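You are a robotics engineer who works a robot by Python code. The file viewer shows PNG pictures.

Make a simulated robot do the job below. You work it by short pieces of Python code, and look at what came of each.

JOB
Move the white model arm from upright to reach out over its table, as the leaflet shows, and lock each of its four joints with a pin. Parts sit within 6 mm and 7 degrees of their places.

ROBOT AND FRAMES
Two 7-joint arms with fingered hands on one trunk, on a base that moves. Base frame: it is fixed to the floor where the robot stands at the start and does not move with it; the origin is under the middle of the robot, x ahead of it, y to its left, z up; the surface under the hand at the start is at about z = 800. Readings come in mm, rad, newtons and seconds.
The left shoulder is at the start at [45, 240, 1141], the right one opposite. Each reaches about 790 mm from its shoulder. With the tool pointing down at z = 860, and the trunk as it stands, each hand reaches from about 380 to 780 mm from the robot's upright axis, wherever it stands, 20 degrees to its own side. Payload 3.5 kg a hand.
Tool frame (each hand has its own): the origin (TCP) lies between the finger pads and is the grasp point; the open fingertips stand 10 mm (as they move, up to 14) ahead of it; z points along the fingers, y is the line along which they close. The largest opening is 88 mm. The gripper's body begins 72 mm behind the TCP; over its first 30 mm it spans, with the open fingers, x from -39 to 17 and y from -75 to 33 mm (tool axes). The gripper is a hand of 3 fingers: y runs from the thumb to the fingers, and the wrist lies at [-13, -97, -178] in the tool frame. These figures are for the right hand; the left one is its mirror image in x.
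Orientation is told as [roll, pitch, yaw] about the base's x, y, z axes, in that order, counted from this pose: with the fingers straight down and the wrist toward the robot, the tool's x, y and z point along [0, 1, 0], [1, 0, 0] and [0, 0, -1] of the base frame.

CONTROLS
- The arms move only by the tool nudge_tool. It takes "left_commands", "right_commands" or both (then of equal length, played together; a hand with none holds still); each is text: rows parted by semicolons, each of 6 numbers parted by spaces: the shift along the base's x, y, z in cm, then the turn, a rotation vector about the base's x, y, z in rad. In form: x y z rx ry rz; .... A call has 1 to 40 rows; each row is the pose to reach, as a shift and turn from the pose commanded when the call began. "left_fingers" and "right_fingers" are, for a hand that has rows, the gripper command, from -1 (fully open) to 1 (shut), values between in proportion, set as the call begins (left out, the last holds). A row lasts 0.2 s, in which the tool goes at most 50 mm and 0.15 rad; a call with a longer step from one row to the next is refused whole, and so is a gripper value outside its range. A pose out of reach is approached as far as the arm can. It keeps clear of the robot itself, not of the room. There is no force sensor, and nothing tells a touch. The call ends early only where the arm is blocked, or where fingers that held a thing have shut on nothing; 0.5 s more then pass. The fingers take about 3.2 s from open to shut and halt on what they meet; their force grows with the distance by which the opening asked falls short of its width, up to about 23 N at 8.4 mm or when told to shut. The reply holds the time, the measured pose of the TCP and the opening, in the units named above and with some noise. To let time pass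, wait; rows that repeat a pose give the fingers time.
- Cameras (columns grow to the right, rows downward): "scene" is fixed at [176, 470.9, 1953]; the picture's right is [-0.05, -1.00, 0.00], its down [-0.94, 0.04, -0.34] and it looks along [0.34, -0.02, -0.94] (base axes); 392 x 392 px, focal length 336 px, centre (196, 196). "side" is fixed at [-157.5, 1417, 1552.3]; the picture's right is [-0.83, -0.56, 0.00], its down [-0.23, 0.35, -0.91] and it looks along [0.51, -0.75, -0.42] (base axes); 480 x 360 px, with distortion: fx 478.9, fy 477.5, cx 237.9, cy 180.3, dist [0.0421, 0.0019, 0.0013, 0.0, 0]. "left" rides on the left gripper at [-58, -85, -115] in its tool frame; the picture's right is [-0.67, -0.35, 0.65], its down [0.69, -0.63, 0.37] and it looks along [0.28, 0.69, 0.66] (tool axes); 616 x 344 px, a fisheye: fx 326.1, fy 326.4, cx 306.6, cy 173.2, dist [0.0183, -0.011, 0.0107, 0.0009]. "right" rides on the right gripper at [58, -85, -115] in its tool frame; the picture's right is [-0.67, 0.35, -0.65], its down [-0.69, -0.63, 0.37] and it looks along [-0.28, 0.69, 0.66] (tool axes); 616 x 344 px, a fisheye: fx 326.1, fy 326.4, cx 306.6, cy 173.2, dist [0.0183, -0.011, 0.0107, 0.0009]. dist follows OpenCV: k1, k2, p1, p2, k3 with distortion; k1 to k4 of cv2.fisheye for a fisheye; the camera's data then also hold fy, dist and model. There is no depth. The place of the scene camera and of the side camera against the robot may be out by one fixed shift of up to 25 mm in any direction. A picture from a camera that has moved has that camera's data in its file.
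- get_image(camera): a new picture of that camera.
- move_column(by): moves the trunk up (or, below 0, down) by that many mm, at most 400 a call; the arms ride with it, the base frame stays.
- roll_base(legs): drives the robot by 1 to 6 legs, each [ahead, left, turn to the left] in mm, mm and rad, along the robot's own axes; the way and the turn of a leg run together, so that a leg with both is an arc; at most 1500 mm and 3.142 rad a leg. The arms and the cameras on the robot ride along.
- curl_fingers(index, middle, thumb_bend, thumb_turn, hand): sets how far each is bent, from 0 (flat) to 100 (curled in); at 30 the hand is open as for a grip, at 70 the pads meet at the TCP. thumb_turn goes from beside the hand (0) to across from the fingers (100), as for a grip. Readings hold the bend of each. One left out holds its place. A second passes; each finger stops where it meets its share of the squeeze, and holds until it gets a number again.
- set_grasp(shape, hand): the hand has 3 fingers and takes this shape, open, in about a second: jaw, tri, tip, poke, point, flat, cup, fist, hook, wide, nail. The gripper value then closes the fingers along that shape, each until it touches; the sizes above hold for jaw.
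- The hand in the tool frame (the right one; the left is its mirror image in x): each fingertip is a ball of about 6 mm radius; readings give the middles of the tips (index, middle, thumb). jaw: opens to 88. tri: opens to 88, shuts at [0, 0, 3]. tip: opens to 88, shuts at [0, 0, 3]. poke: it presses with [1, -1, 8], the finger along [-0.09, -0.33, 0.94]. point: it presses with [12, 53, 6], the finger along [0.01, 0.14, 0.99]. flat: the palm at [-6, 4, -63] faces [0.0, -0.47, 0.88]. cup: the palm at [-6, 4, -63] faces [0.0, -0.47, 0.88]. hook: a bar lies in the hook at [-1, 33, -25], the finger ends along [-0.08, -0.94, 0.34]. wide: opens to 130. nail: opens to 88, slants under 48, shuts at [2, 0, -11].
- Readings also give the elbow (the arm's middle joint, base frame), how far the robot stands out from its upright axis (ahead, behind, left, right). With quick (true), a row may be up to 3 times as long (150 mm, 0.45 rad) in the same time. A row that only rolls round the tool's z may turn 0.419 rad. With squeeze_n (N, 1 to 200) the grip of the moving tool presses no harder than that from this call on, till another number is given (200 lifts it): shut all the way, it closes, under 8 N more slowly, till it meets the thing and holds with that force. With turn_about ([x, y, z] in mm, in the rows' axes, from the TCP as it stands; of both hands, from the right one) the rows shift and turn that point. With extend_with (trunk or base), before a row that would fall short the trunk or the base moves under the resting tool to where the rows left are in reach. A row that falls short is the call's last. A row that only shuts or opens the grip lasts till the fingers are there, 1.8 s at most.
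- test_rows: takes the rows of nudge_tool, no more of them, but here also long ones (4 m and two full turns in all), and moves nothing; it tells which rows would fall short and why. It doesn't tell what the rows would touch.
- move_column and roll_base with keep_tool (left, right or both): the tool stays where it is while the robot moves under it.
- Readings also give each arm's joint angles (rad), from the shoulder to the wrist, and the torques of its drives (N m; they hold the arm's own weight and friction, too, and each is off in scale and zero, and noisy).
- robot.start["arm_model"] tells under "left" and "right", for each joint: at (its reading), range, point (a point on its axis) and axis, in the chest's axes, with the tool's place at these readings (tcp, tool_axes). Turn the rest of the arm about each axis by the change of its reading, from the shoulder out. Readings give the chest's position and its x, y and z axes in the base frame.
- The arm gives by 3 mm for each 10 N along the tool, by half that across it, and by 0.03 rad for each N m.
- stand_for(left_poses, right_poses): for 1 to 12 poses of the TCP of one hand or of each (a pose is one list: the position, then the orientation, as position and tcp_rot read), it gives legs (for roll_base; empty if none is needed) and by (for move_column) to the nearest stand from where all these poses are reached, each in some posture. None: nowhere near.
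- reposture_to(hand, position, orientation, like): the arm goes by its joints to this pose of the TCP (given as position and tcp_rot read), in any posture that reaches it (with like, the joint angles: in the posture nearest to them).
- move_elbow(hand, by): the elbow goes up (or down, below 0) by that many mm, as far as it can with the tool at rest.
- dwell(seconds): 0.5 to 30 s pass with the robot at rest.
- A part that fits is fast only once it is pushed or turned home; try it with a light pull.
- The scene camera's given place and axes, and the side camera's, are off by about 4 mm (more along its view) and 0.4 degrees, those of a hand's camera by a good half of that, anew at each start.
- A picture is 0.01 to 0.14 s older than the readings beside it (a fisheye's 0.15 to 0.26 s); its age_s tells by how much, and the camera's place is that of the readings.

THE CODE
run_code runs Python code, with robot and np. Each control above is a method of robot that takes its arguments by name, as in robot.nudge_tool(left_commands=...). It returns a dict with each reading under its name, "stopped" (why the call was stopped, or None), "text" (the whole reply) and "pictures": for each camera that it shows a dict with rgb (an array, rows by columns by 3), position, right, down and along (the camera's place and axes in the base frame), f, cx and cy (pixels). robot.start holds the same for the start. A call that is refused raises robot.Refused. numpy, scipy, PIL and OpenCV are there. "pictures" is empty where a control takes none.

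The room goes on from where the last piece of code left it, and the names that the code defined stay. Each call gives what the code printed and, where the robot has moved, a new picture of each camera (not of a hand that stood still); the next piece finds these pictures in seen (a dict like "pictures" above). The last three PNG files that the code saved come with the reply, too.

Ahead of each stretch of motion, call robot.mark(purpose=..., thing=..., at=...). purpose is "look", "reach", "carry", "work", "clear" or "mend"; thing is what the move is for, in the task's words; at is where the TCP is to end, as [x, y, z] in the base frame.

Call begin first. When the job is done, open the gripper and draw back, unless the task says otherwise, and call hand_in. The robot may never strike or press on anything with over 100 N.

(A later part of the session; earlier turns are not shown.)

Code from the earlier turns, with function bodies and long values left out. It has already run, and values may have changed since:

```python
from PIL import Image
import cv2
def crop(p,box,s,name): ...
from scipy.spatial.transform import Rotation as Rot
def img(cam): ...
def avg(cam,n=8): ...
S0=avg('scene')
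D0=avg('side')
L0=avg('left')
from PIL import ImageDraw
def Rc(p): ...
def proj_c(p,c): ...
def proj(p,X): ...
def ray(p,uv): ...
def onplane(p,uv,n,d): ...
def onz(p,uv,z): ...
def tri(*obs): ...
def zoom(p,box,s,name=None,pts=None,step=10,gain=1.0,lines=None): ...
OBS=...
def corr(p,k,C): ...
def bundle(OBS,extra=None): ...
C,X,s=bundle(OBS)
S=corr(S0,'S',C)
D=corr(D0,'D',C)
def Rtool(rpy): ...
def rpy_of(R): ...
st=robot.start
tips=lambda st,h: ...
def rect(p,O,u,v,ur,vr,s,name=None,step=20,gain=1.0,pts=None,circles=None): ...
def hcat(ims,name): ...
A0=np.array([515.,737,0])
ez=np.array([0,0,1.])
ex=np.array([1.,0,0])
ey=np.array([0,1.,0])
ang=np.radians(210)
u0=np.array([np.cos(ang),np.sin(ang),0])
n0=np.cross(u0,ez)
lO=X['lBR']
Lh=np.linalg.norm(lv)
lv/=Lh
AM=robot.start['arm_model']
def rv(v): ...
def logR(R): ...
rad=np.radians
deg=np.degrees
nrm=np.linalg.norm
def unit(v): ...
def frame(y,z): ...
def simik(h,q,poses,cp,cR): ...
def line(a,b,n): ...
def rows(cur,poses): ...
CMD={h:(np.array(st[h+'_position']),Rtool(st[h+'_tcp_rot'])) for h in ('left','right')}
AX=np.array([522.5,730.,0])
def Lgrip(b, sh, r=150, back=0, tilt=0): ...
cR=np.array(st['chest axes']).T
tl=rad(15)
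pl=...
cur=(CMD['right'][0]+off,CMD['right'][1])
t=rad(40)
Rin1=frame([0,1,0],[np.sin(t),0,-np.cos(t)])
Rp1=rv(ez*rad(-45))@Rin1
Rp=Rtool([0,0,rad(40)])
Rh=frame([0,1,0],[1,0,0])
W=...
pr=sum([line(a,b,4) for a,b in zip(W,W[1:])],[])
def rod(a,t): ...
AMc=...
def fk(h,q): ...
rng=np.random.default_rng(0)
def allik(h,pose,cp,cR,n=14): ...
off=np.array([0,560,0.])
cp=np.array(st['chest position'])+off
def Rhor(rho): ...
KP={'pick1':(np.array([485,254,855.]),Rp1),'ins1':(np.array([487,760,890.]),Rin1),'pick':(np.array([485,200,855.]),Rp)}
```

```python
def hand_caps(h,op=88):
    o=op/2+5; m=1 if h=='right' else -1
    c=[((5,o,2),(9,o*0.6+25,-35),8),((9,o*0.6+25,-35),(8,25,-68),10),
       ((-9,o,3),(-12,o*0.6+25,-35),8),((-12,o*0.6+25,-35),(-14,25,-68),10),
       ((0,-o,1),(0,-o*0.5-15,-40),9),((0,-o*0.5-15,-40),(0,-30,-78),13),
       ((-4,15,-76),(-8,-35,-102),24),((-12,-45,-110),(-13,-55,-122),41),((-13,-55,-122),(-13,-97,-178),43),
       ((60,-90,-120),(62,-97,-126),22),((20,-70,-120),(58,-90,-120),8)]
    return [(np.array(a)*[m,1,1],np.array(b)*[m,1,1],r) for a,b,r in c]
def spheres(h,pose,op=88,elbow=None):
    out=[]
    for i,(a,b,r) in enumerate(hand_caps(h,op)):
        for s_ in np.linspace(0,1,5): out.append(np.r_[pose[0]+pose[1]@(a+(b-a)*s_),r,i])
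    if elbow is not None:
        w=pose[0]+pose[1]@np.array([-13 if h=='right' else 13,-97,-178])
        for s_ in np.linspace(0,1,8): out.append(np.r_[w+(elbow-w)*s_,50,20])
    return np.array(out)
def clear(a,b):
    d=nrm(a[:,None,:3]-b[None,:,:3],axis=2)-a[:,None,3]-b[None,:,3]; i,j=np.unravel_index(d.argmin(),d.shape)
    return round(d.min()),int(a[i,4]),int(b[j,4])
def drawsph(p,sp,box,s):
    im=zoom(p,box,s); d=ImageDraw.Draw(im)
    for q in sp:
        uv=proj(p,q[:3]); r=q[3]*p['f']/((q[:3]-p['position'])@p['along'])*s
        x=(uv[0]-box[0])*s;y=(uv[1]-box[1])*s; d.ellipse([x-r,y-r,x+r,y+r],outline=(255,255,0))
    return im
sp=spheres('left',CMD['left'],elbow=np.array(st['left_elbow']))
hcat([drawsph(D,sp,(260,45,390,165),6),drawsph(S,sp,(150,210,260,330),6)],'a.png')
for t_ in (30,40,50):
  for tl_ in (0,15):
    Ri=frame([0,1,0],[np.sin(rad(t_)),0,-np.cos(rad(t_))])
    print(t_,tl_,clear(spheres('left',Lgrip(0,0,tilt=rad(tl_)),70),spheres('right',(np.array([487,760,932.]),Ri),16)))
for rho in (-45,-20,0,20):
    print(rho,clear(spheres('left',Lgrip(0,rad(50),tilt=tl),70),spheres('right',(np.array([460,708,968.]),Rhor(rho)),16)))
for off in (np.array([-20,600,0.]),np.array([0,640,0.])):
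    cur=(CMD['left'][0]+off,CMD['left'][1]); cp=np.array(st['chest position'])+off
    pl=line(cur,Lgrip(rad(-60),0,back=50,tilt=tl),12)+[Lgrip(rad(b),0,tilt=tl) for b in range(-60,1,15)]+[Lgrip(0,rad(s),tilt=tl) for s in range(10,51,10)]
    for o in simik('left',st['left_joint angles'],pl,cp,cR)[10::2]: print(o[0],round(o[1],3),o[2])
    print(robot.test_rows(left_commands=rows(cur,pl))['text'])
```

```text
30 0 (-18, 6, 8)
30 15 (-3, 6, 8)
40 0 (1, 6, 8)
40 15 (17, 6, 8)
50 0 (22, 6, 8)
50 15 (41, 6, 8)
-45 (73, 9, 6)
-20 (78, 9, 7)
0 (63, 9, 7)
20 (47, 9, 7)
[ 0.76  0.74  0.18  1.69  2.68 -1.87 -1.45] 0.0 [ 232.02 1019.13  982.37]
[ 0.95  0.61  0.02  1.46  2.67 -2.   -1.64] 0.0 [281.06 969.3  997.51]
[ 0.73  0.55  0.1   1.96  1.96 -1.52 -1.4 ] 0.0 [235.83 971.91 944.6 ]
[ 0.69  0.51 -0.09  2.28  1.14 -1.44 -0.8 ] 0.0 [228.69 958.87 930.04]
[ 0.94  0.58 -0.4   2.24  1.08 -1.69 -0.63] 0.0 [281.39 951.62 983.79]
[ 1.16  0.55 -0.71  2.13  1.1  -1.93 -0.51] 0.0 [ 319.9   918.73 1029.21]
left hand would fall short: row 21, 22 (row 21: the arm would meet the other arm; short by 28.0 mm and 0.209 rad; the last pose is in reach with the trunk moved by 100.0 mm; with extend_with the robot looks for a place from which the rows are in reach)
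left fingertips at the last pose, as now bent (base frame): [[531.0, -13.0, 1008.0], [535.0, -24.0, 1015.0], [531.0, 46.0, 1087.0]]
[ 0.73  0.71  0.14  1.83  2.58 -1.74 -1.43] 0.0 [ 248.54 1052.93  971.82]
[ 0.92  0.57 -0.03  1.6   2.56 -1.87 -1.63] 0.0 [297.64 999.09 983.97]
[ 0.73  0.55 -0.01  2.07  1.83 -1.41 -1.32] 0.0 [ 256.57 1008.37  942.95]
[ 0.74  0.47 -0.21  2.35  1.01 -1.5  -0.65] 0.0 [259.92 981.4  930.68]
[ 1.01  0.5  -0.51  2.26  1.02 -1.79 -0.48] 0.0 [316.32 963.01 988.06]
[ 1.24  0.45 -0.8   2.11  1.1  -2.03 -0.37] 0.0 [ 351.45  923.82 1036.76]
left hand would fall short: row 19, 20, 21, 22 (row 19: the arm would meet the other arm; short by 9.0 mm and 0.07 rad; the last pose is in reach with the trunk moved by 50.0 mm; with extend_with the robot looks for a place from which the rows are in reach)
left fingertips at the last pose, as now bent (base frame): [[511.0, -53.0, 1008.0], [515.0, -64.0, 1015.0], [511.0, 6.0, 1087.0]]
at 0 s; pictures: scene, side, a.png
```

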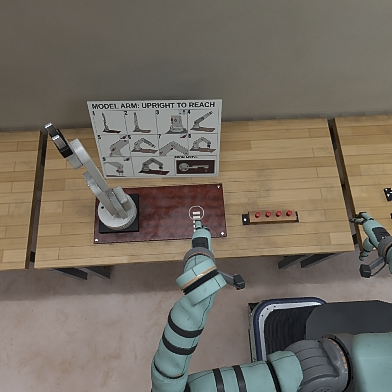

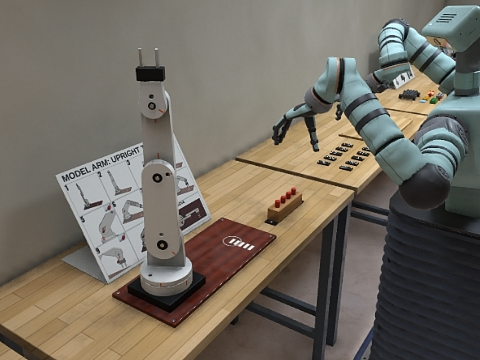

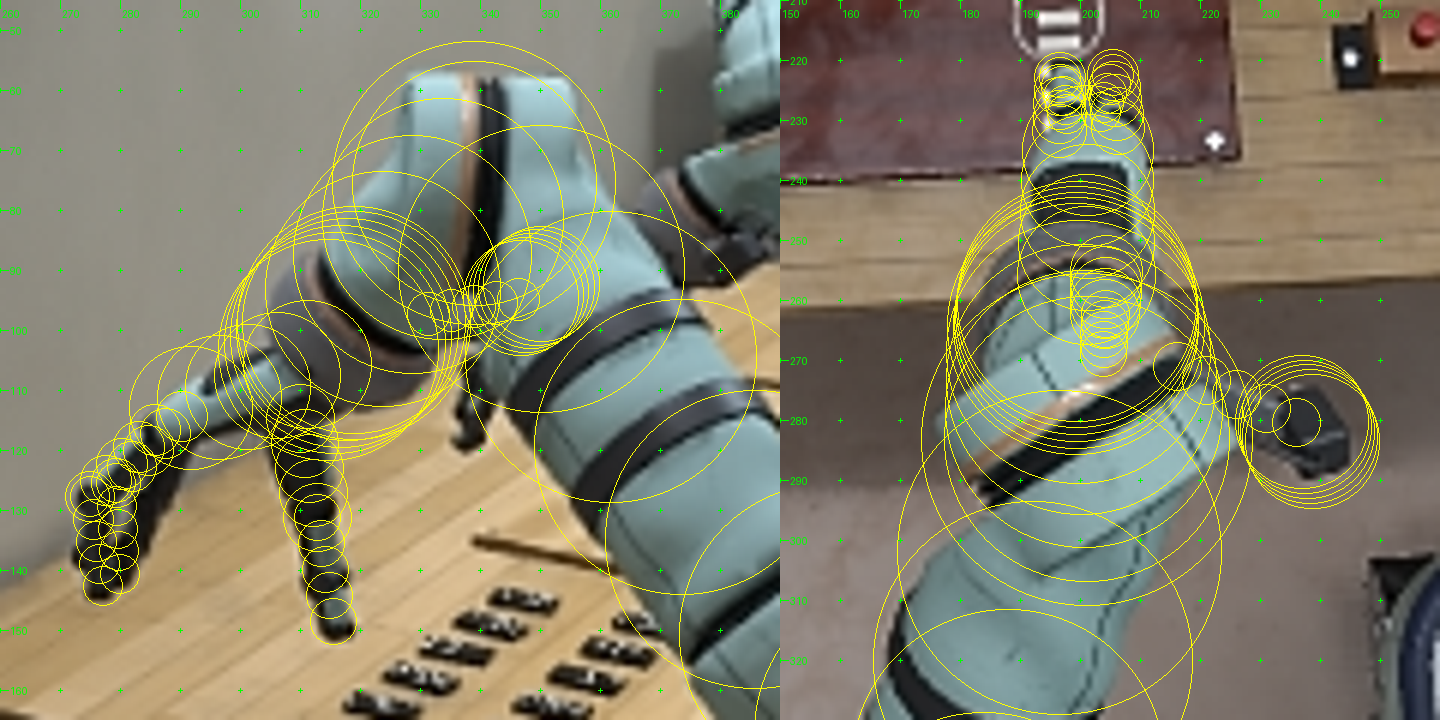

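```python
LOG=[]
def show(r,hs=('left','right')):
    global ST
    ST=r; LOG.append({k:v for k,v in r.items() if k!='pictures'})
    print('t',r['t'],'stopped',r['stopped'])
    for h in hs:
        e=np.array(r[h+'_position'])-CMD[h][0]; er=logR(Rtool(r[h+'_tcp_rot'])@CMD[h][1].T)
        print(h,'pos',r[h+'_position'],'err',e,deg(er),'open',r[h+'_opening'],'tips',r[h+'_fingertips'])
        print('   q',r[h+'_joint angles'],'tq',r[h+'_joint torques'],'elbow',r[h+'_elbow'],'bend',r[h+'_bend'])
def meas(h,r=None):
    r=r or ST; return (np.array(r[h+'_position']),Rtool(r[h+'_tcp_rot']))
robot.mark(purpose='reach',thing='white model arm',at=[296,1067,1146])
r=robot.roll_base(legs=[[-30,610,0]])
for h in CMD: CMD[h]=meas(h,r)
show(r); print(r['text'])
```

```text
t 4.0 stopped None
left pos [299.2, 1087.9, 1146.5] err [0. 0. 0.] [0. 0. 0.] open 87.8 tips [[-4.7, 48.8, 2.0], [8.9, 50.4, 2.9], [0.7, -48.8, 1.1]]
   q [-0.524, 1.48, 1.346, 2.082, 2.318, -1.92, 0.97] tq [0.92, 8.5, 5.28, -0.98, -0.04, 0.19, 0.03] elbow [-16.1, 1168.7, 1157.0] bend [30.0, 30.0, 30.0, 97.0]
right pos [310.1, 683.8, 1099.9] err [0. 0. 0.] [0. 0. 0.] open 87.5 tips [[5.4, 48.7, 2.1], [-9.5, 50.8, 3.2], [0.0, -50.4, 0.8]]
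   q [2.246, 0.585, -1.312, 2.122, -2.279, 1.988, -1.77] tq [9.52, 5.84, 4.11, -1.94, -0.38, -0.08, 0.1] elbow [297.7, 397.9, 1326.5] bend [30.0, 30.0, 30.0, 97.0]
t: 4.0
left_position: [299.2, 1087.9, 1146.5]
left_tcp_rot: [-0.004, 0.002, -0.002]
left_opening: 87.8
left_shape: jaw
left_bend: [30.0, 30.0, 30.0, 97.0]
left_fingertips: [[-4.7, 48.8, 2.0], [8.9, 50.4, 2.9], [0.7, -48.8, 1.1]]
left_joint angles: [-0.524, 1.48, 1.346, 2.082, 2.318, -1.92, 0.97]
left_joint torques: [0.92, 8.5, 5.28, -0.98, -0.04, 0.19, 0.03]
left_elbow: [-16.1, 1168.7, 1157.0]
right_position: [310.1, 683.8, 1099.9]
right_tcp_rot: [-0.003, 0.003, -0.004]
right_opening: 87.5
right_shape: jaw
right_bend: [30.0, 30.0, 30.0, 97.0]
right_fingertips: [[5.4, 48.7, 2.1], [-9.5, 50.8, 3.2], [0.0, -50.4, 0.8]]
right_joint angles: [2.246, 0.585, -1.312, 2.122, -2.279, 1.988, -1.77]
right_joint torques: [9.52, 5.84, 4.11, -1.94, -0.38, -0.08, 0.1]
right_elbow: [297.7, 397.9, 1326.5]
trunk travel left (down, up): [-219.0, 236.0]
robot x, y, heading: [-28.7, 628.8, -0.004]
stands out: [406.0, 231.0, 606.0, 302.0]
chest position: [-11.9, 633.1, 1141.4]
chest axes: [[0.9888, -0.0038, -0.149], [0.0034, 1.0, -0.0028], [0.149, 0.0023, 0.9888]]
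at 4 s; pictures: scene, right, left, side
```

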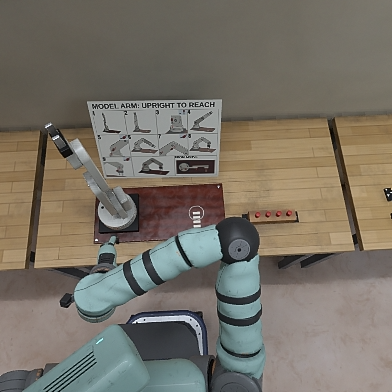

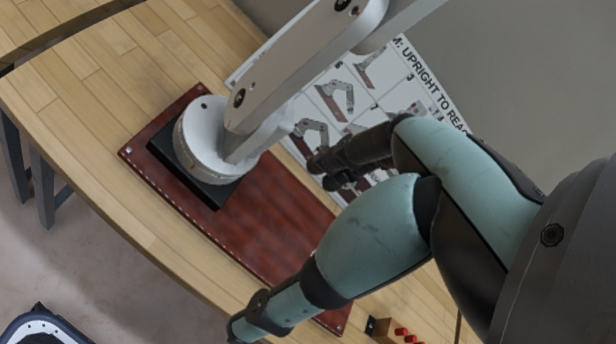

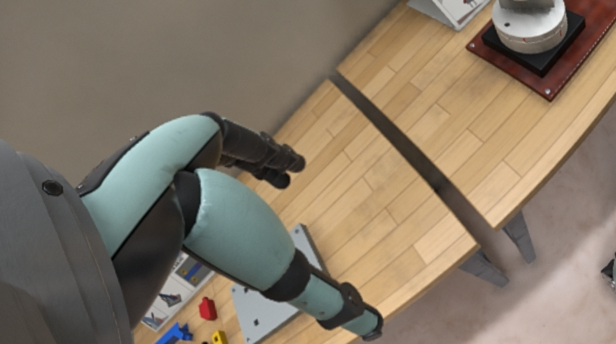

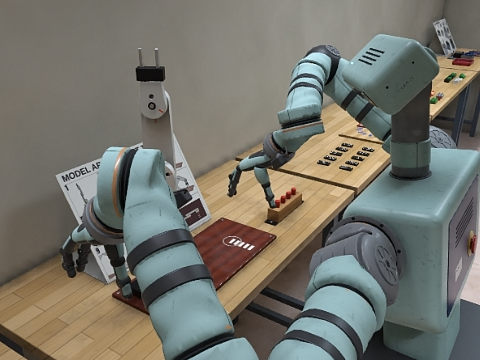

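```python
L1=avg('left',4); R1=avg('right',4); S1=avg('scene',4); D1=avg('side',4); ST1=ST
Xs=np.array(list(X.values()))
zoom(R1,(105,0,375,220),5,'a.png',pts=proj(corr(R1,'R',C),Xs),gain=1.3)
zoom(L1,(455,0,600,110),8,'b.png',pts=proj(corr(L1,'L',C),Xs))
T=np.r_[tips(ST,'left'),tips(ST,'right')]
hcat([zoom(R1,(325,300,425,344),6,pts=proj(corr(R1,'R',C),Xs),gain=1.3),zoom(D1,(220,170,285,220),7,pts=proj(D,T)),zoom(D1,(55,250,140,305),6,pts=proj(D,T))],'c.png')
```

```text
at 4 s; pictures: a.png, b.png, c.png
```

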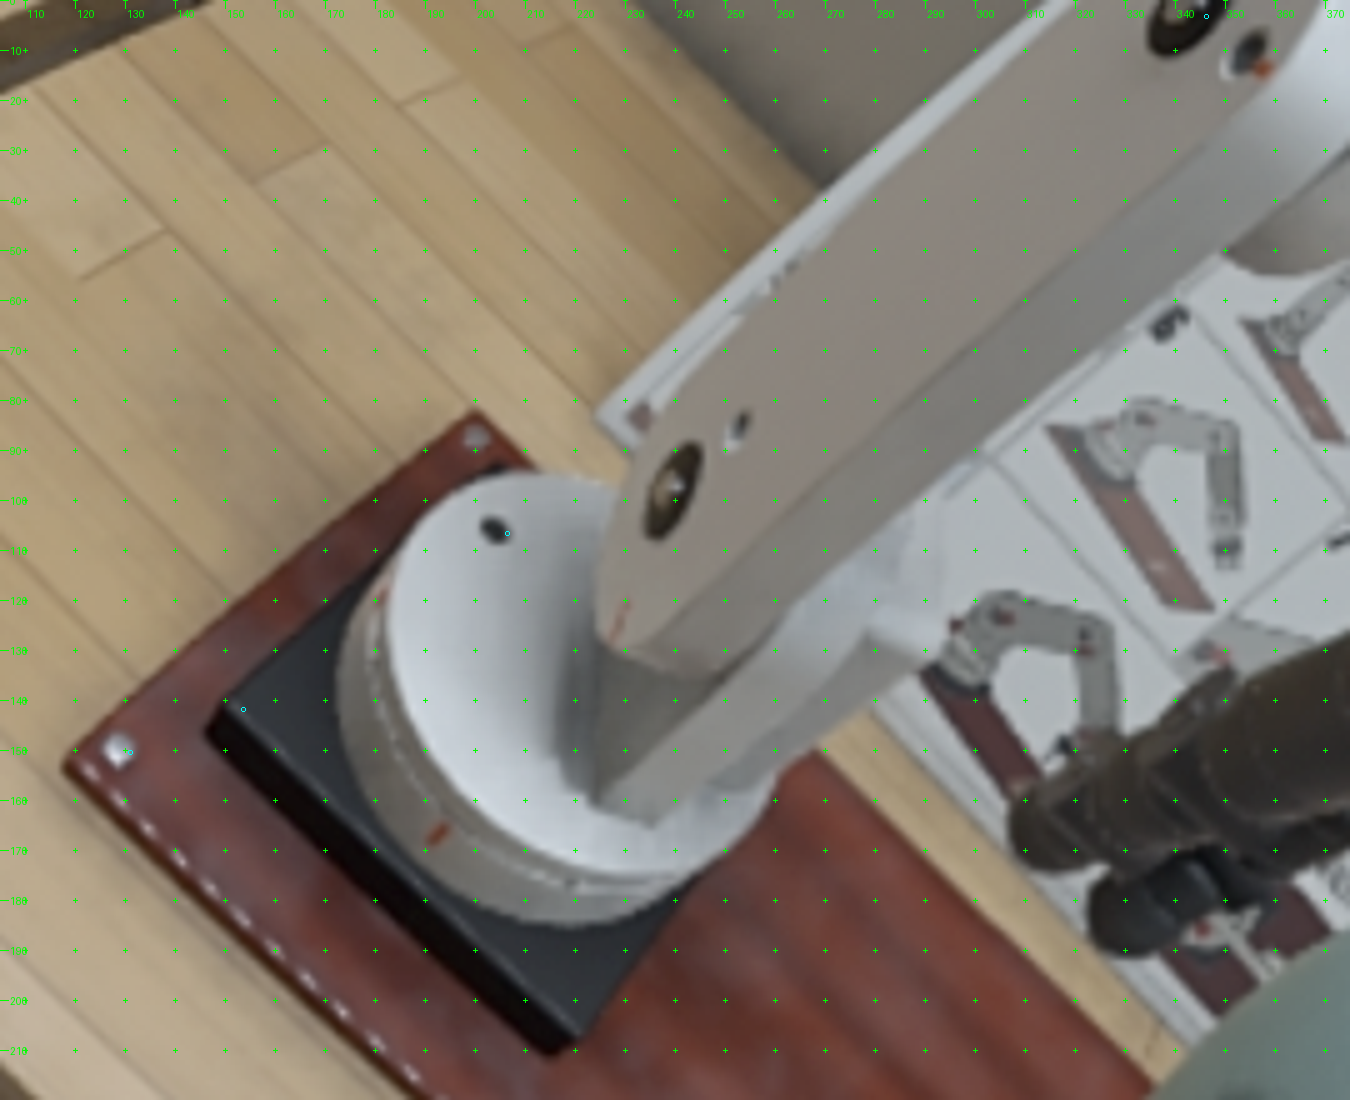

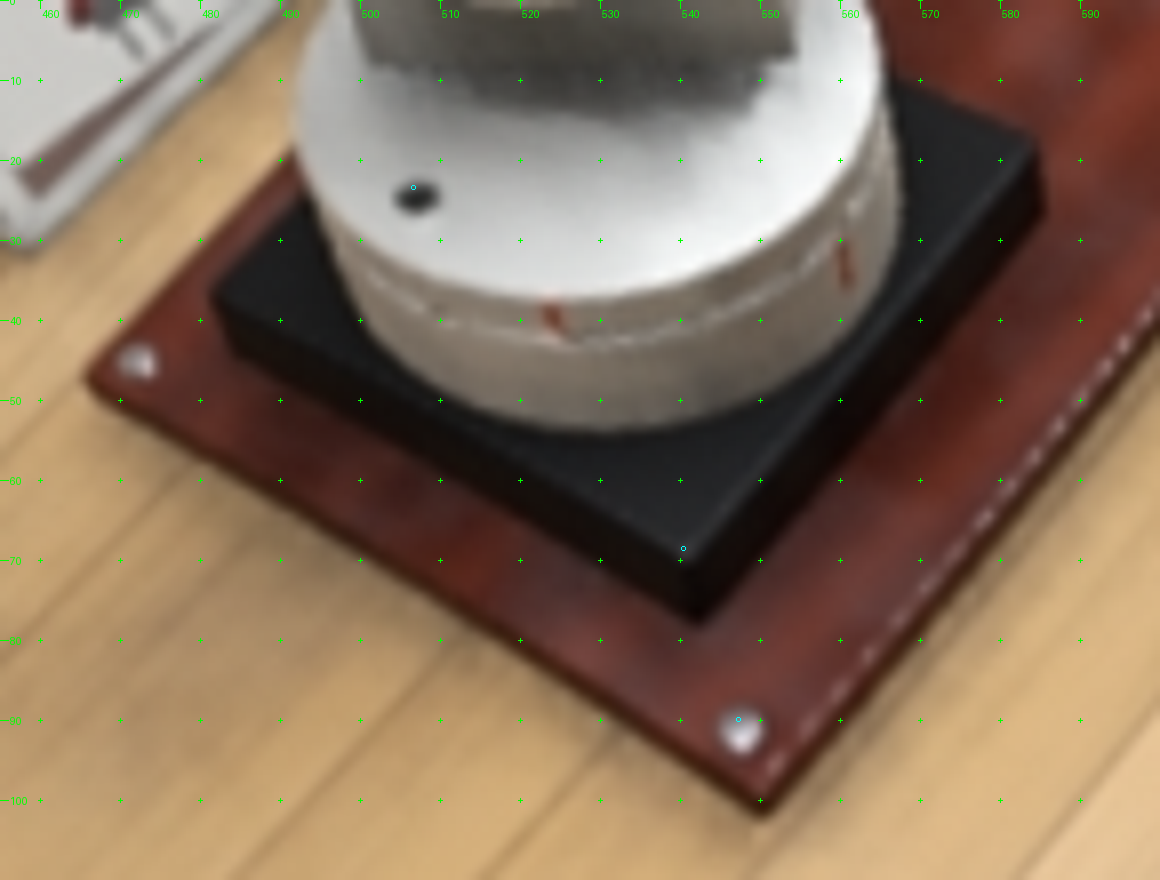

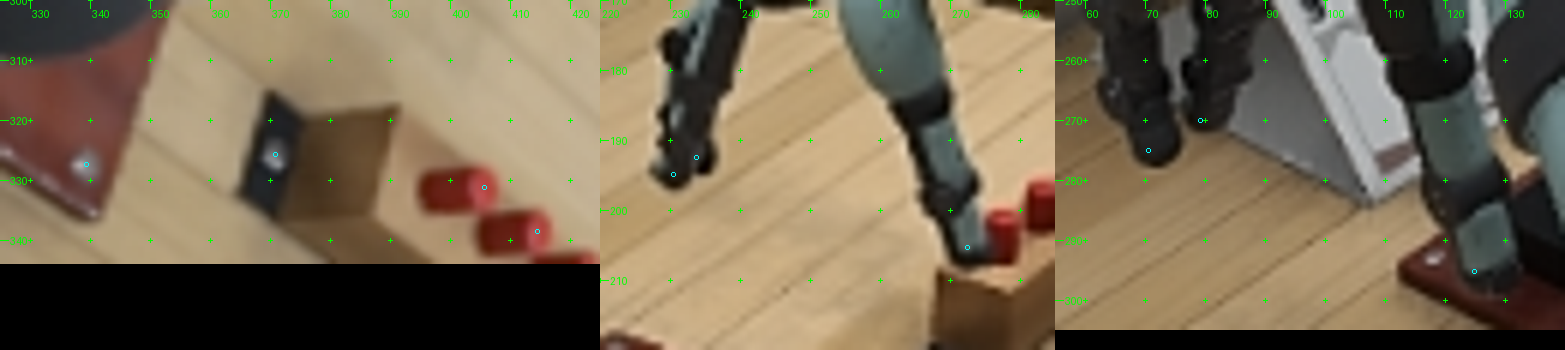

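```python
def add(n,k,p,uv): OBS.setdefault(n,[]).append((k,p,uv))
add('NL','R',R1,(128.4,149.8)); add('NL','L',L1,(547.6,91.2))
add('FL','R',R1,(200.3,87.2)); add('FL','L',L1,(472.2,45)); add('FL','D',D0,(118.3,292.5))
add('h0','R',R1,(203.8,105.9)); add('h0','L',L1,(507.1,24.6))
add('pl','R',R1,(150.5,140.8)); add('pl','L',L1,(540.2,70.2))
add('NR','R',R1,(339.3,327.3)); add('RL','R',R1,(370.6,326)); add('p1','R',R1,(405.3,331.4)); add('p2','R',R1,(414.5,338.7))
add('m0','D',D0,(160.7,284.7)); add('m0','L',L1,(524.2,39.9)); add('m0','R',R1,(181,119.5))
add('mf','D',D0,(186.4,283)); add('mf','L',L1,(560.6,33.2)); add('mf','R',R1,(192.5,166.7)); add('mf','L',L0,(287,313.3))
add('shub','D',D0,(162.4,244.9)); add('shub','R',R1,(239.6,98))
add('sh_h','D',D0,(161.4,234.8)); add('sh_h','R',R1,(252.3,86.2))
add('el_h','D',D0,(167.6,174.7)); add('el_h','R',R1,(353.9,11.2))
add('postN','D',D0,(184.8,266.7)); add('postN','R',R1,(224.3,161.2)); add('postN','L',L1,(554.6,7)); add('postN','S',S0,(123.5,219.3))
add('postF','D',D0,(147.3,265)); add('postF','L',L1,(501,8))
def ex_(C,X):
    z=[X[k][2] for k in ('FR','NR','NL','FL')]
    return (np.array(z)-np.mean(z))/0.3
C,X,s=bundle(OBS,ex_)
for k in C: print(k,C[k][:3],C[k][3:]*1000)
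for n in X: print(n,X[n],np.round([nrm(proj(corr(p,k,C),X[n])-uv) for k,p,uv in OBS[n]],1))
S=corr(S0,'S',C);D=corr(D0,'D',C)
zt=X['h0'][2]
ims=[rect(p,[0,0,zt],-ey,ex,(-810,-650),(440,600),4,circles=[(-733,522,60)]) for p in (corr(R1,'R',C),corr(L1,'L',C),S,D)]
hcat(ims[:2],'a.png');hcat(ims[2:],'b.png')
```

```text
S [-0.69 -2.13 -1.39] [ 3.4  -5.67  1.11]
D [ 1.65  1.67 -1.39] [ 0.01  4.81 -0.76]
L [0.75 0.21 0.35] [4.97 1.23 1.72]
R [ 0.5  -0.56 -0.66] [-3.06  6.45 -2.33]
shift [-4.28 16.44 -2.45] []
FR [611.72 378.65 811.41] [0.2 0.1 0.1 0.3]
NR [437.08 377.13 811.32] [0.1 0.3 0.2 0.5 0.3]
NL [433.66 812.9  811.52] [0.2 0.1 0.3 0.4]
RL [484.51 292.61 803.12] [0.1 0.1 0.1 0.1]
p1 [485.27 256.1  861.58] [0.2 0.1 0.1 0.1 0.1]
p2 [485.77 219.68 860.94] [0.2 0.3 0.1 0.1 0.2]
p3 [486.1  183.59 860.63] [0.2 0.  0.1 0.1]
p4 [486.32 147.75 860.57] [0.2 0.1 0.1 0.2]
b1 [514.62 463.89 810.71] [0.1 0.  0.2 0.3]
b5 [450.5  463.49 810.36] [0.1 0.  0.1]
h0 [529.13 780.01 875.15] [0.  0.1 0.1 0.1]
tf [ 528.58  750.74 1391.96] [0.4 0.4]
tn [ 501.27  734.02 1391.62] [0.1 0.1]
el [ 510.22  752.31 1120.55] [0.5 0.4]
pl [456.86 798.28 830.87] [0.4 0.5 0.6 0.4 0.4]
lTL [ 815.25  790.89 1066.18] [0.5 0.4]
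lTR [ 809.58  370.86 1061.11] [0.1 0. ]
lBR [657.11 376.59 799.68] [0.6 0.9 0.3 0.3]
FL [608.52 814.18 811.65] [0.7 0.5 0.6]
m0 [489.9  787.37 868.93] [0.1 0.3 0.3]
mf [459.64 733.57 853.7 ] [0.3 0.1 0.3 0.5]
shub [510.91 751.25 950.03] [0.1 0. ]
sh_h [511.97 750.48 975.91] [0.2 0.1]
el_h [ 491.23  738.59 1127.99] [0. 0.]
postN [484.84 708.05 875.55] [0.4 0.5 0.3 0.1]
postF [559.96 756.6  878.14] [0.3 0.2]
at 4 s; pictures: a.png, b.png
```

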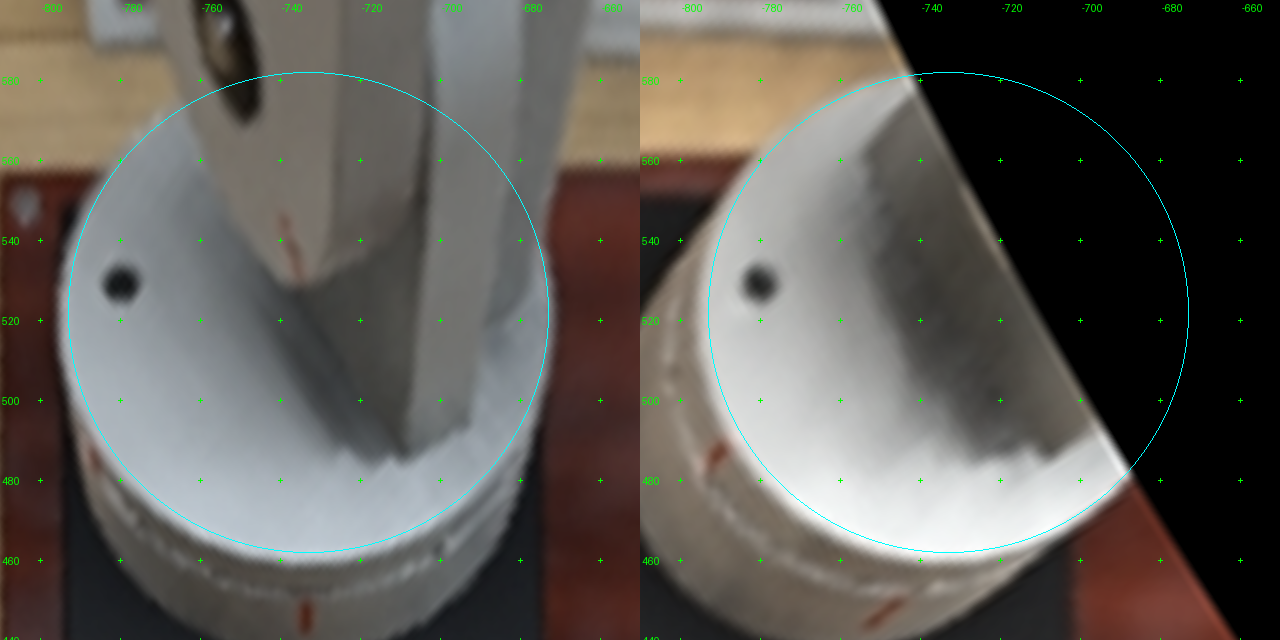

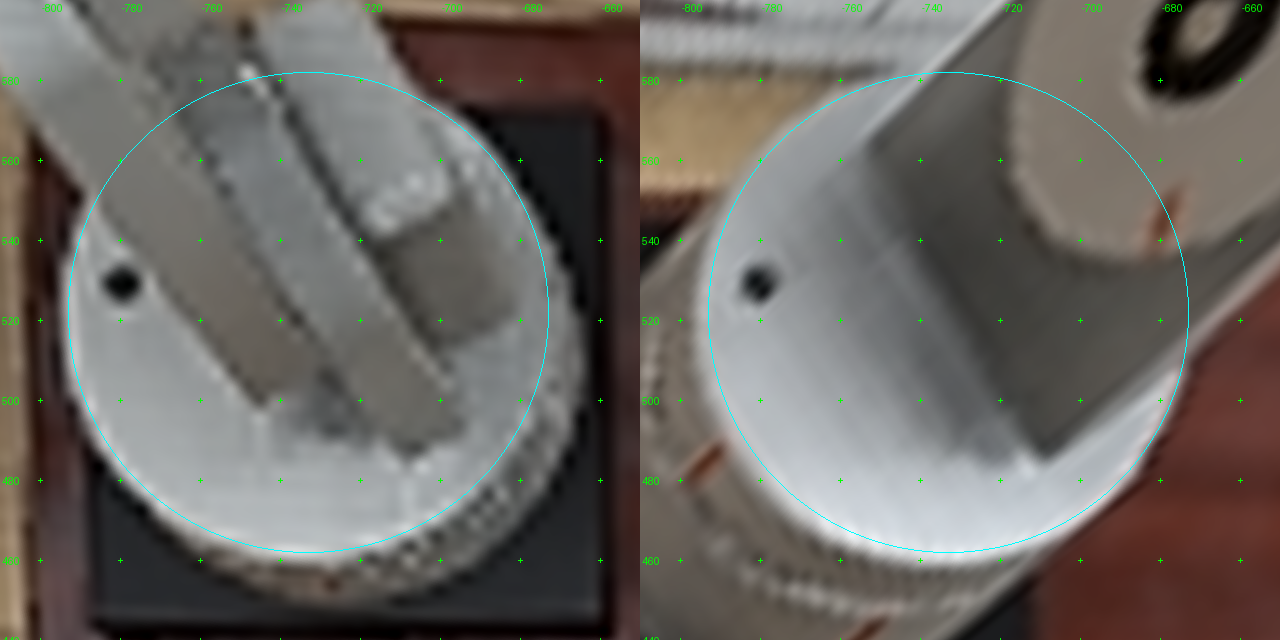

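```python
AX=np.array([521.8,734.,0]); YAW=rad(0.44); B0=rad(-59.6)
def link_frames(b,sh=0,el=0,wr=0):
    # link frame: x = away from front face, z along link
    Rb=rv(ez*(b+YAW)); F=[(AX+ez*950,Rb@rv(ex*sh))]
    F.append((F[0][0]+F[0][1][:,2]*170,Rb@rv(ex*(sh+el))))
    F.append((F[1][0]+F[1][1][:,2]*160,Rb@rv(ex*(sh+el+wr))))
    return F,Rb
def boxd(Pts,O,R,lo,hi):
    q=(Pts-O)@R; c=(np.array(lo)+hi)/2; h=(np.array(hi)-lo)/2; d=np.abs(q-c)-h
    return nrm(np.maximum(d,0),axis=1)+np.minimum(d.max(1),0)
def plated(Pts,O,R,x0,x1,L,r0,r1):
    q=(Pts-O)@R; t=np.clip(q[:,2]/L,0,1); d2=np.hypot(q[:,1],q[:,2]-t*L)-(r0+(r1-r0)*t); d1=np.abs(q[:,0]-(x0+x1)/2)-(x1-x0)/2
    d=np.c_[d1,d2]; return nrm(np.maximum(d,0),axis=1)+np.minimum(d.max(1),0)
def world_clear(sp,M):
    F,Rb=link_frames(*M); P_=sp[:,:3]; I=np.eye(3)
    ds={'upper':plated(P_,*F[0],-19.5,-1.5,170,40,34),'fore':plated(P_,*F[1],1.5,19.5,160,33,28),
        'hand':np.minimum(plated(P_,*F[2],-19.5,-1.5,55,28,20),boxd(P_,*F[2],[-23,-27,50],[2,27,112])),
        'post':boxd(P_,AX,Rb,[1.5,-45,875],[45,45,995]),'turn':boxd(P_,AX,I,[-64,-64,810],[64,64,875]),
        'table':boxd(P_,np.zeros(3),I,[355,-500,760],[900,2000,811]),'rack':boxd(P_,np.zeros(3),I,[467,120,800],[504,283,837])}
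    return {k:(round((v-sp[:,3]).min()),int(sp[(v-sp[:,3]).argmin(),4])) for k,v in ds.items()}
def path_clear(h,poses,M,op=88):
    o={}
    for i,p in enumerate(poses):
        for k,v in world_clear(spheres(h,p,op),M).items():
            if k not in o or v[0]<o[k][0]: o[k]=(*v,i)
    return {k:v for k,v in o.items() if v[0]<60}
def Lgrip(b,sh,r=150,back=0,tilt=rad(15)):
    R=frame([0,-1,0],[np.cos(tilt),0,-np.sin(tilt)]); p=np.array([-12.5,0,r])-back*R[:,2]
    O,Rl=link_frames(b,sh)[0][0]
    return O+Rl@p,Rl@R
def smooth(W,v=40,w=0.135,vend=None,acc=12,blend=0.4,v0=None):
    # W: waypoints (first = current). rounded corners, eased speed
    def mix(a,b,s): return (a[0]+(b[0]-a[0])*s,rv(logR(b[1]@a[1].T)*s)@a[1])
    def dist(a,b): return max(nrm(a[0]-b[0]),nrm(logR(b[1]@a[1].T))*v/w)
    dense=[W[0]]; prev=W[0]
    for i in range(1,len(W)):
        if i<len(W)-1:
            d0=dist(W[i-1],W[i]); d1=dist(W[i],W[i+1]); rr=blend*min(d0,d1)
            a=mix(W[i],W[i-1],min(blend,2*rr/d0)); b=mix(W[i],W[i+1],min(blend,2*rr/d1))
            dense+=[mix(prev,a,s) for s in np.linspace(0,1,30)[1:]]
            dense+=[mix(mix(a,W[i],s),mix(W[i],b,s),s) for s in np.linspace(0,1,20)[1:]]; prev=b
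        else: dense+=[mix(prev,W[i],s) for s in np.linspace(0,1,30)[1:]]
    sarr=np.r_[0,np.cumsum([dist(a,b) for a,b in zip(dense,dense[1:])])]; L=sarr[-1]
    ae=vend or acc; a0=v0 or acc
    for n in range(1,200):
        st_=np.array([min(v,a0*(k+1),ae*(n-k)) for k in range(n)],float)
        if st_.sum()>=L: break
    ss=np.cumsum(st_)*L/st_.sum(); out=[]
    for s_ in ss[:-1]:
        j=min(np.searchsorted(sarr,s_),len(sarr)-1); out.append(mix(dense[j-1],dense[j],(s_-sarr[j-1])/max(sarr[j]-sarr[j-1],1e-9)))
    return out+[W[-1]]
def _args(L,R):
    n=max(len(L or []),len(R or [])); a={}
    if L: L=L+[L[-1]]*(n-len(L)); a['left_commands']=rows(CMD['left'],L)
    if R: R=R+[R[-1]]*(n-len(R)); a['right_commands']=rows(CMD['right'],R)
    return a
def test(L=None,R=None):
    t=robot.test_rows(**_args(L,R))['text']; print(t); return 'would fall short' not in t
def go(L=None,R=None,lf=None,rf=None,**kw):
    a=_args(L,R)
    if lf is not None: a['left_fingers']=lf
    if rf is not None: a['right_fingers']=rf
    r=robot.nudge_tool(**a,**kw)
    if L: CMD['left']=L[-1]
    if R: CMD['right']=R[-1]
    show(r,[h for h,x in (('left',L),('right',R)) if x])
    if r['stopped'] or not r['text'].startswith('t:'): print(r['text'])
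    return r
def g_of(op): return float(np.clip(1-2*op/88,-1,1))
pl=smooth([CMD['left'],Lgrip(B0,0,back=65),Lgrip(B0,0)],vend=6)
print(len(pl),path_clear('left',pl,(B0,)))
test(L=pl+[Lgrip(B0*(1-s),0) for s in np.linspace(0,1,9)[1:]])
```

```text
26 {'upper': (3, 4, 25), 'fore': (12, 2, 25)}
every row is in reach
left fingertips at the last pose, as now bent (base frame): [[508.0, 682.0, 1097.0], [513.0, 681.0, 1110.0], [508.0, 781.0, 1102.0]]
at 4 s; pictures: scene, side
```

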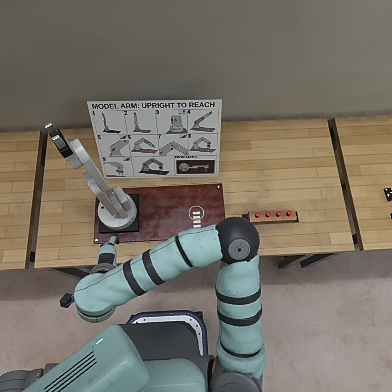

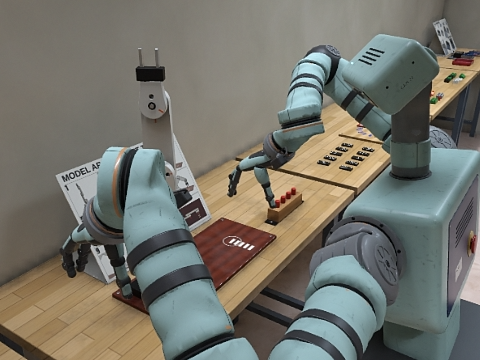

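```python
def mark(purpose,thing,p): robot.mark(purpose=purpose,thing=thing,at=[round(float(v),1) for v in p])
def cam(name,n=3):
    p=avg(name,n); k={'left':'L','right':'R','scene':'S','side':'D'}[name]; return p,corr(p,k,C)
mark('reach','white model arm, upper link',pl[-1][0])
r=go(L=pl)
L2,L2c=cam('left'); R2,R2c=cam('right'); S2,S2c=cam('scene'); ST2=ST
T=tips(ST,'left')
zoom(R2,(230,0,400,110),7,'a.png',pts=proj(R2c,T),gain=1.5)
zoom(S2,(40,150,130,230),10,'b.png',pts=proj(S2c,T),gain=1.3)
zoom(L2,(150,60,450,344),4,'c.png',pts=proj(L2c,T),gain=1.5)
```

```text
t 10.4 stopped None
left pos [513.8, 742.5, 1102.9] err [-1.59 -2.23  2.9 ] [-0.3  -0.05 -0.1 ] open 87.8 tips [[-4.7, 48.8, 2.0], [8.9, 50.4, 2.9], [0.7, -48.8, 1.1]]
   q [0.963, 0.55, 0.023, 1.501, 2.574, -1.955, -1.616] tq [13.78, 5.04, 2.79, 3.32, 0.38, 0.54, 0.04] elbow [282.2, 979.4, 991.9] bend [30.0, 30.0, 30.0, 97.0]
at 10 s; pictures: scene, left, side, a.png, b.png, c.png
```

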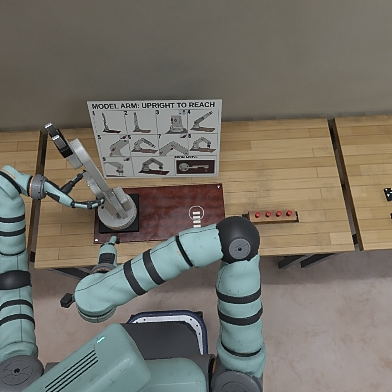

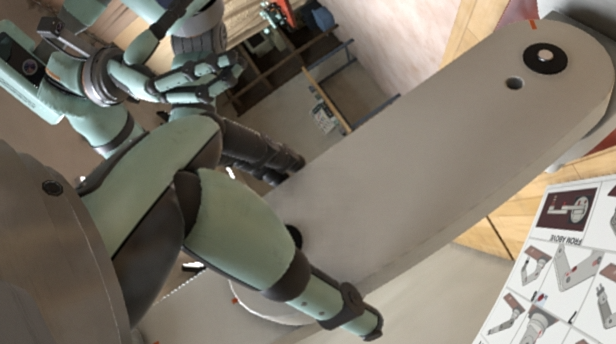

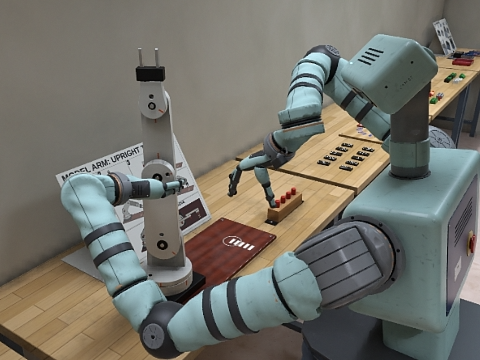

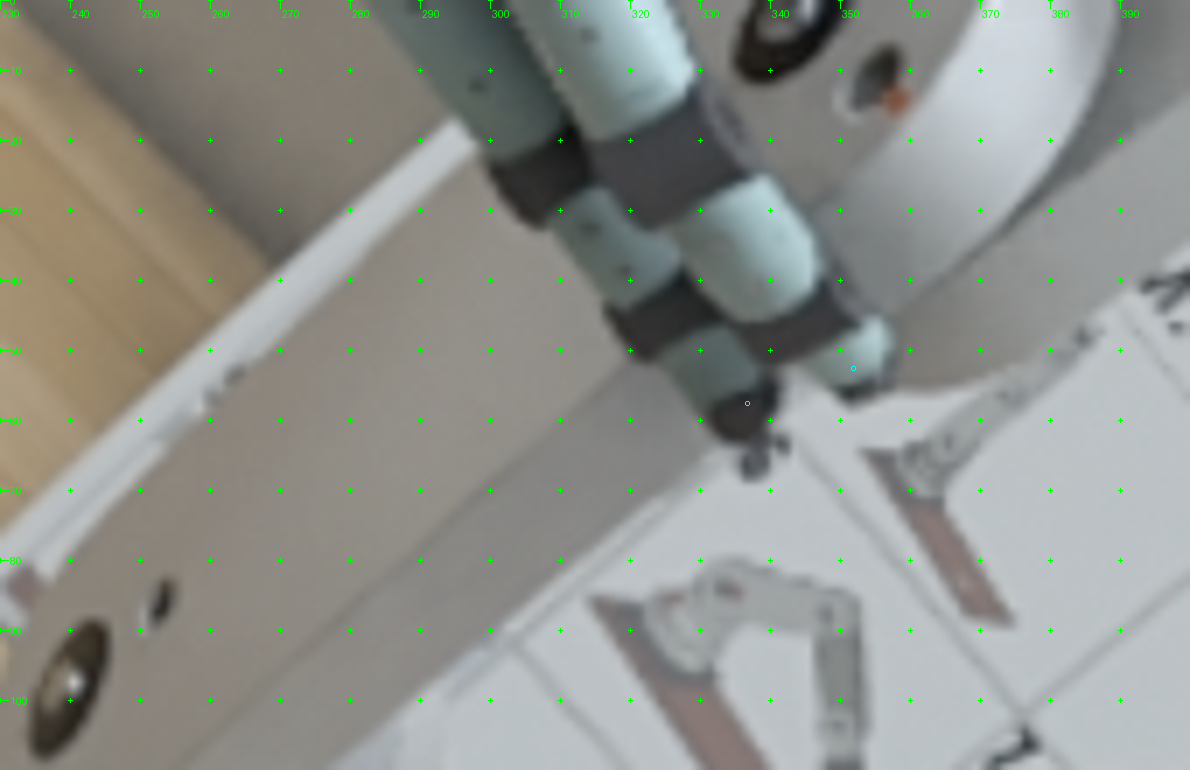

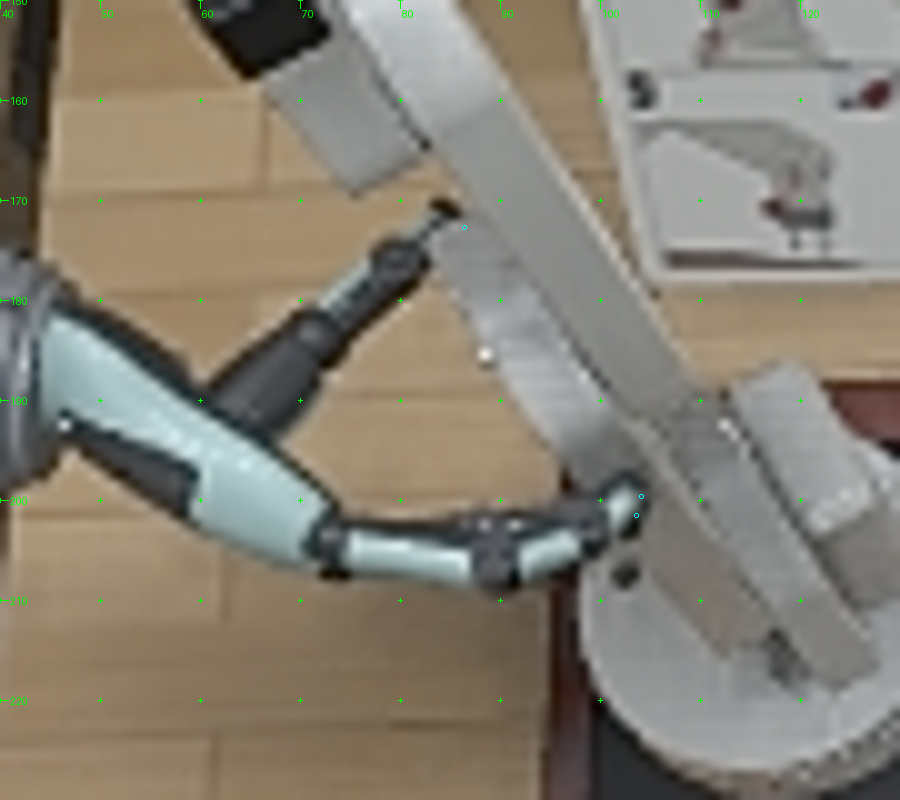

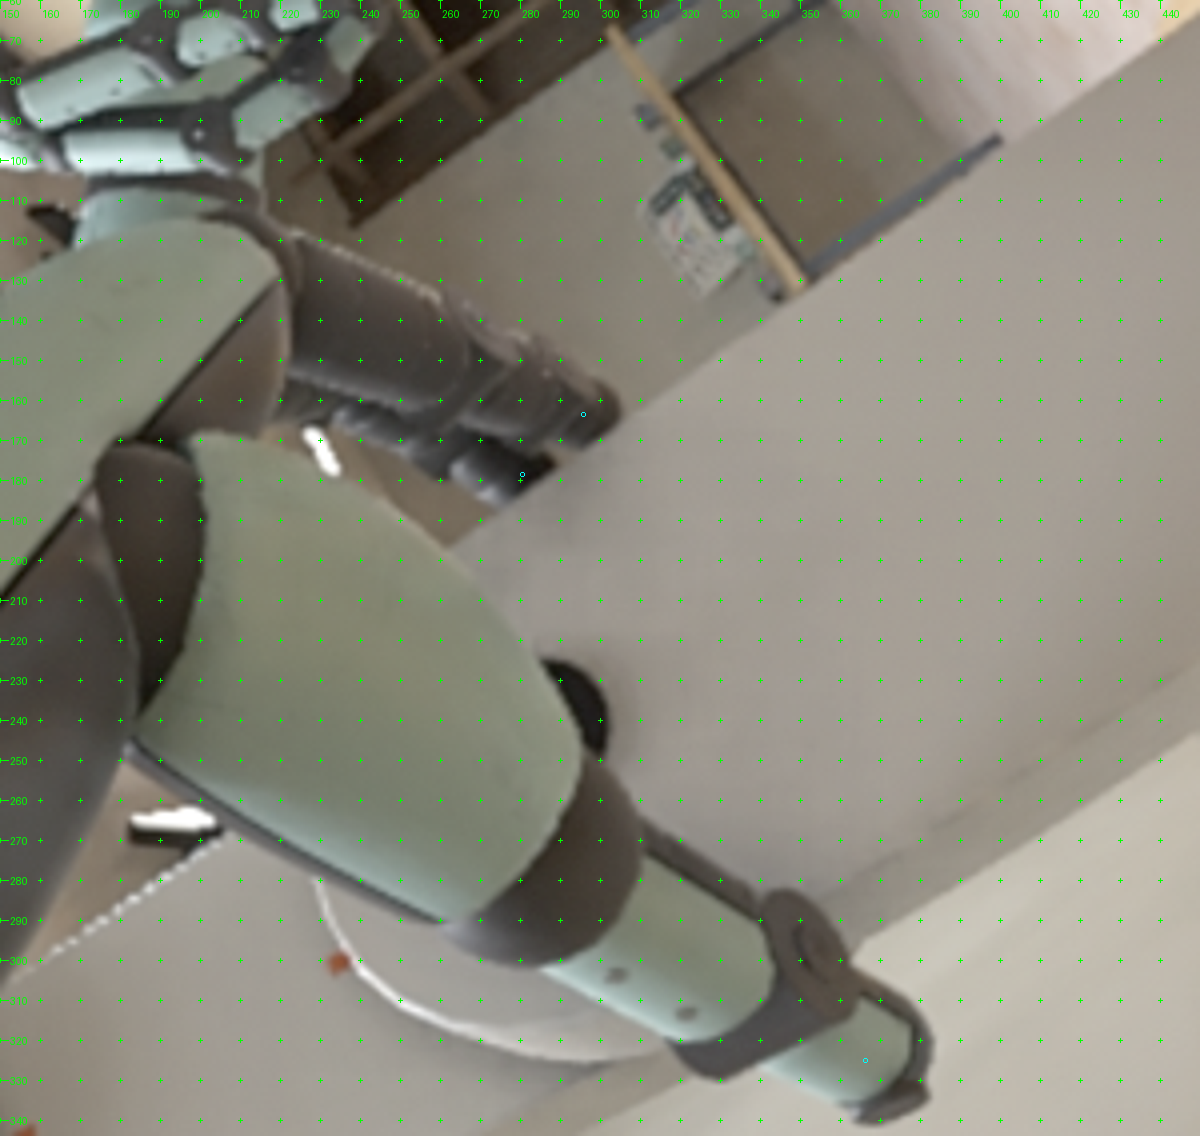

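```python
O,Rl=link_frames(B0)[0][0]
hcat([rect(p,O-19.5*Rl[:,0],-Rl[:,1],ez,(-60,60),(-60,215),4,circles=[(0,0,39),(0,170,34)],pts=[(0,0),(0,26),(0,170)]) for p in (L2c,R2c,D)],'a.png')
hcat([zoom(L2,(480,0,616,130),6),zoom(L2,(470,170,616,344),5).rotate(180)],'b.png')
print((tips(ST,'left')-O)@Rl)
```

```text
[[-10.74 -51.32 147.94]
 [ -6.42 -52.9  160.87]
 [-10.08  46.29 153.2 ]]
at 10 s; pictures: a.png, b.png
```

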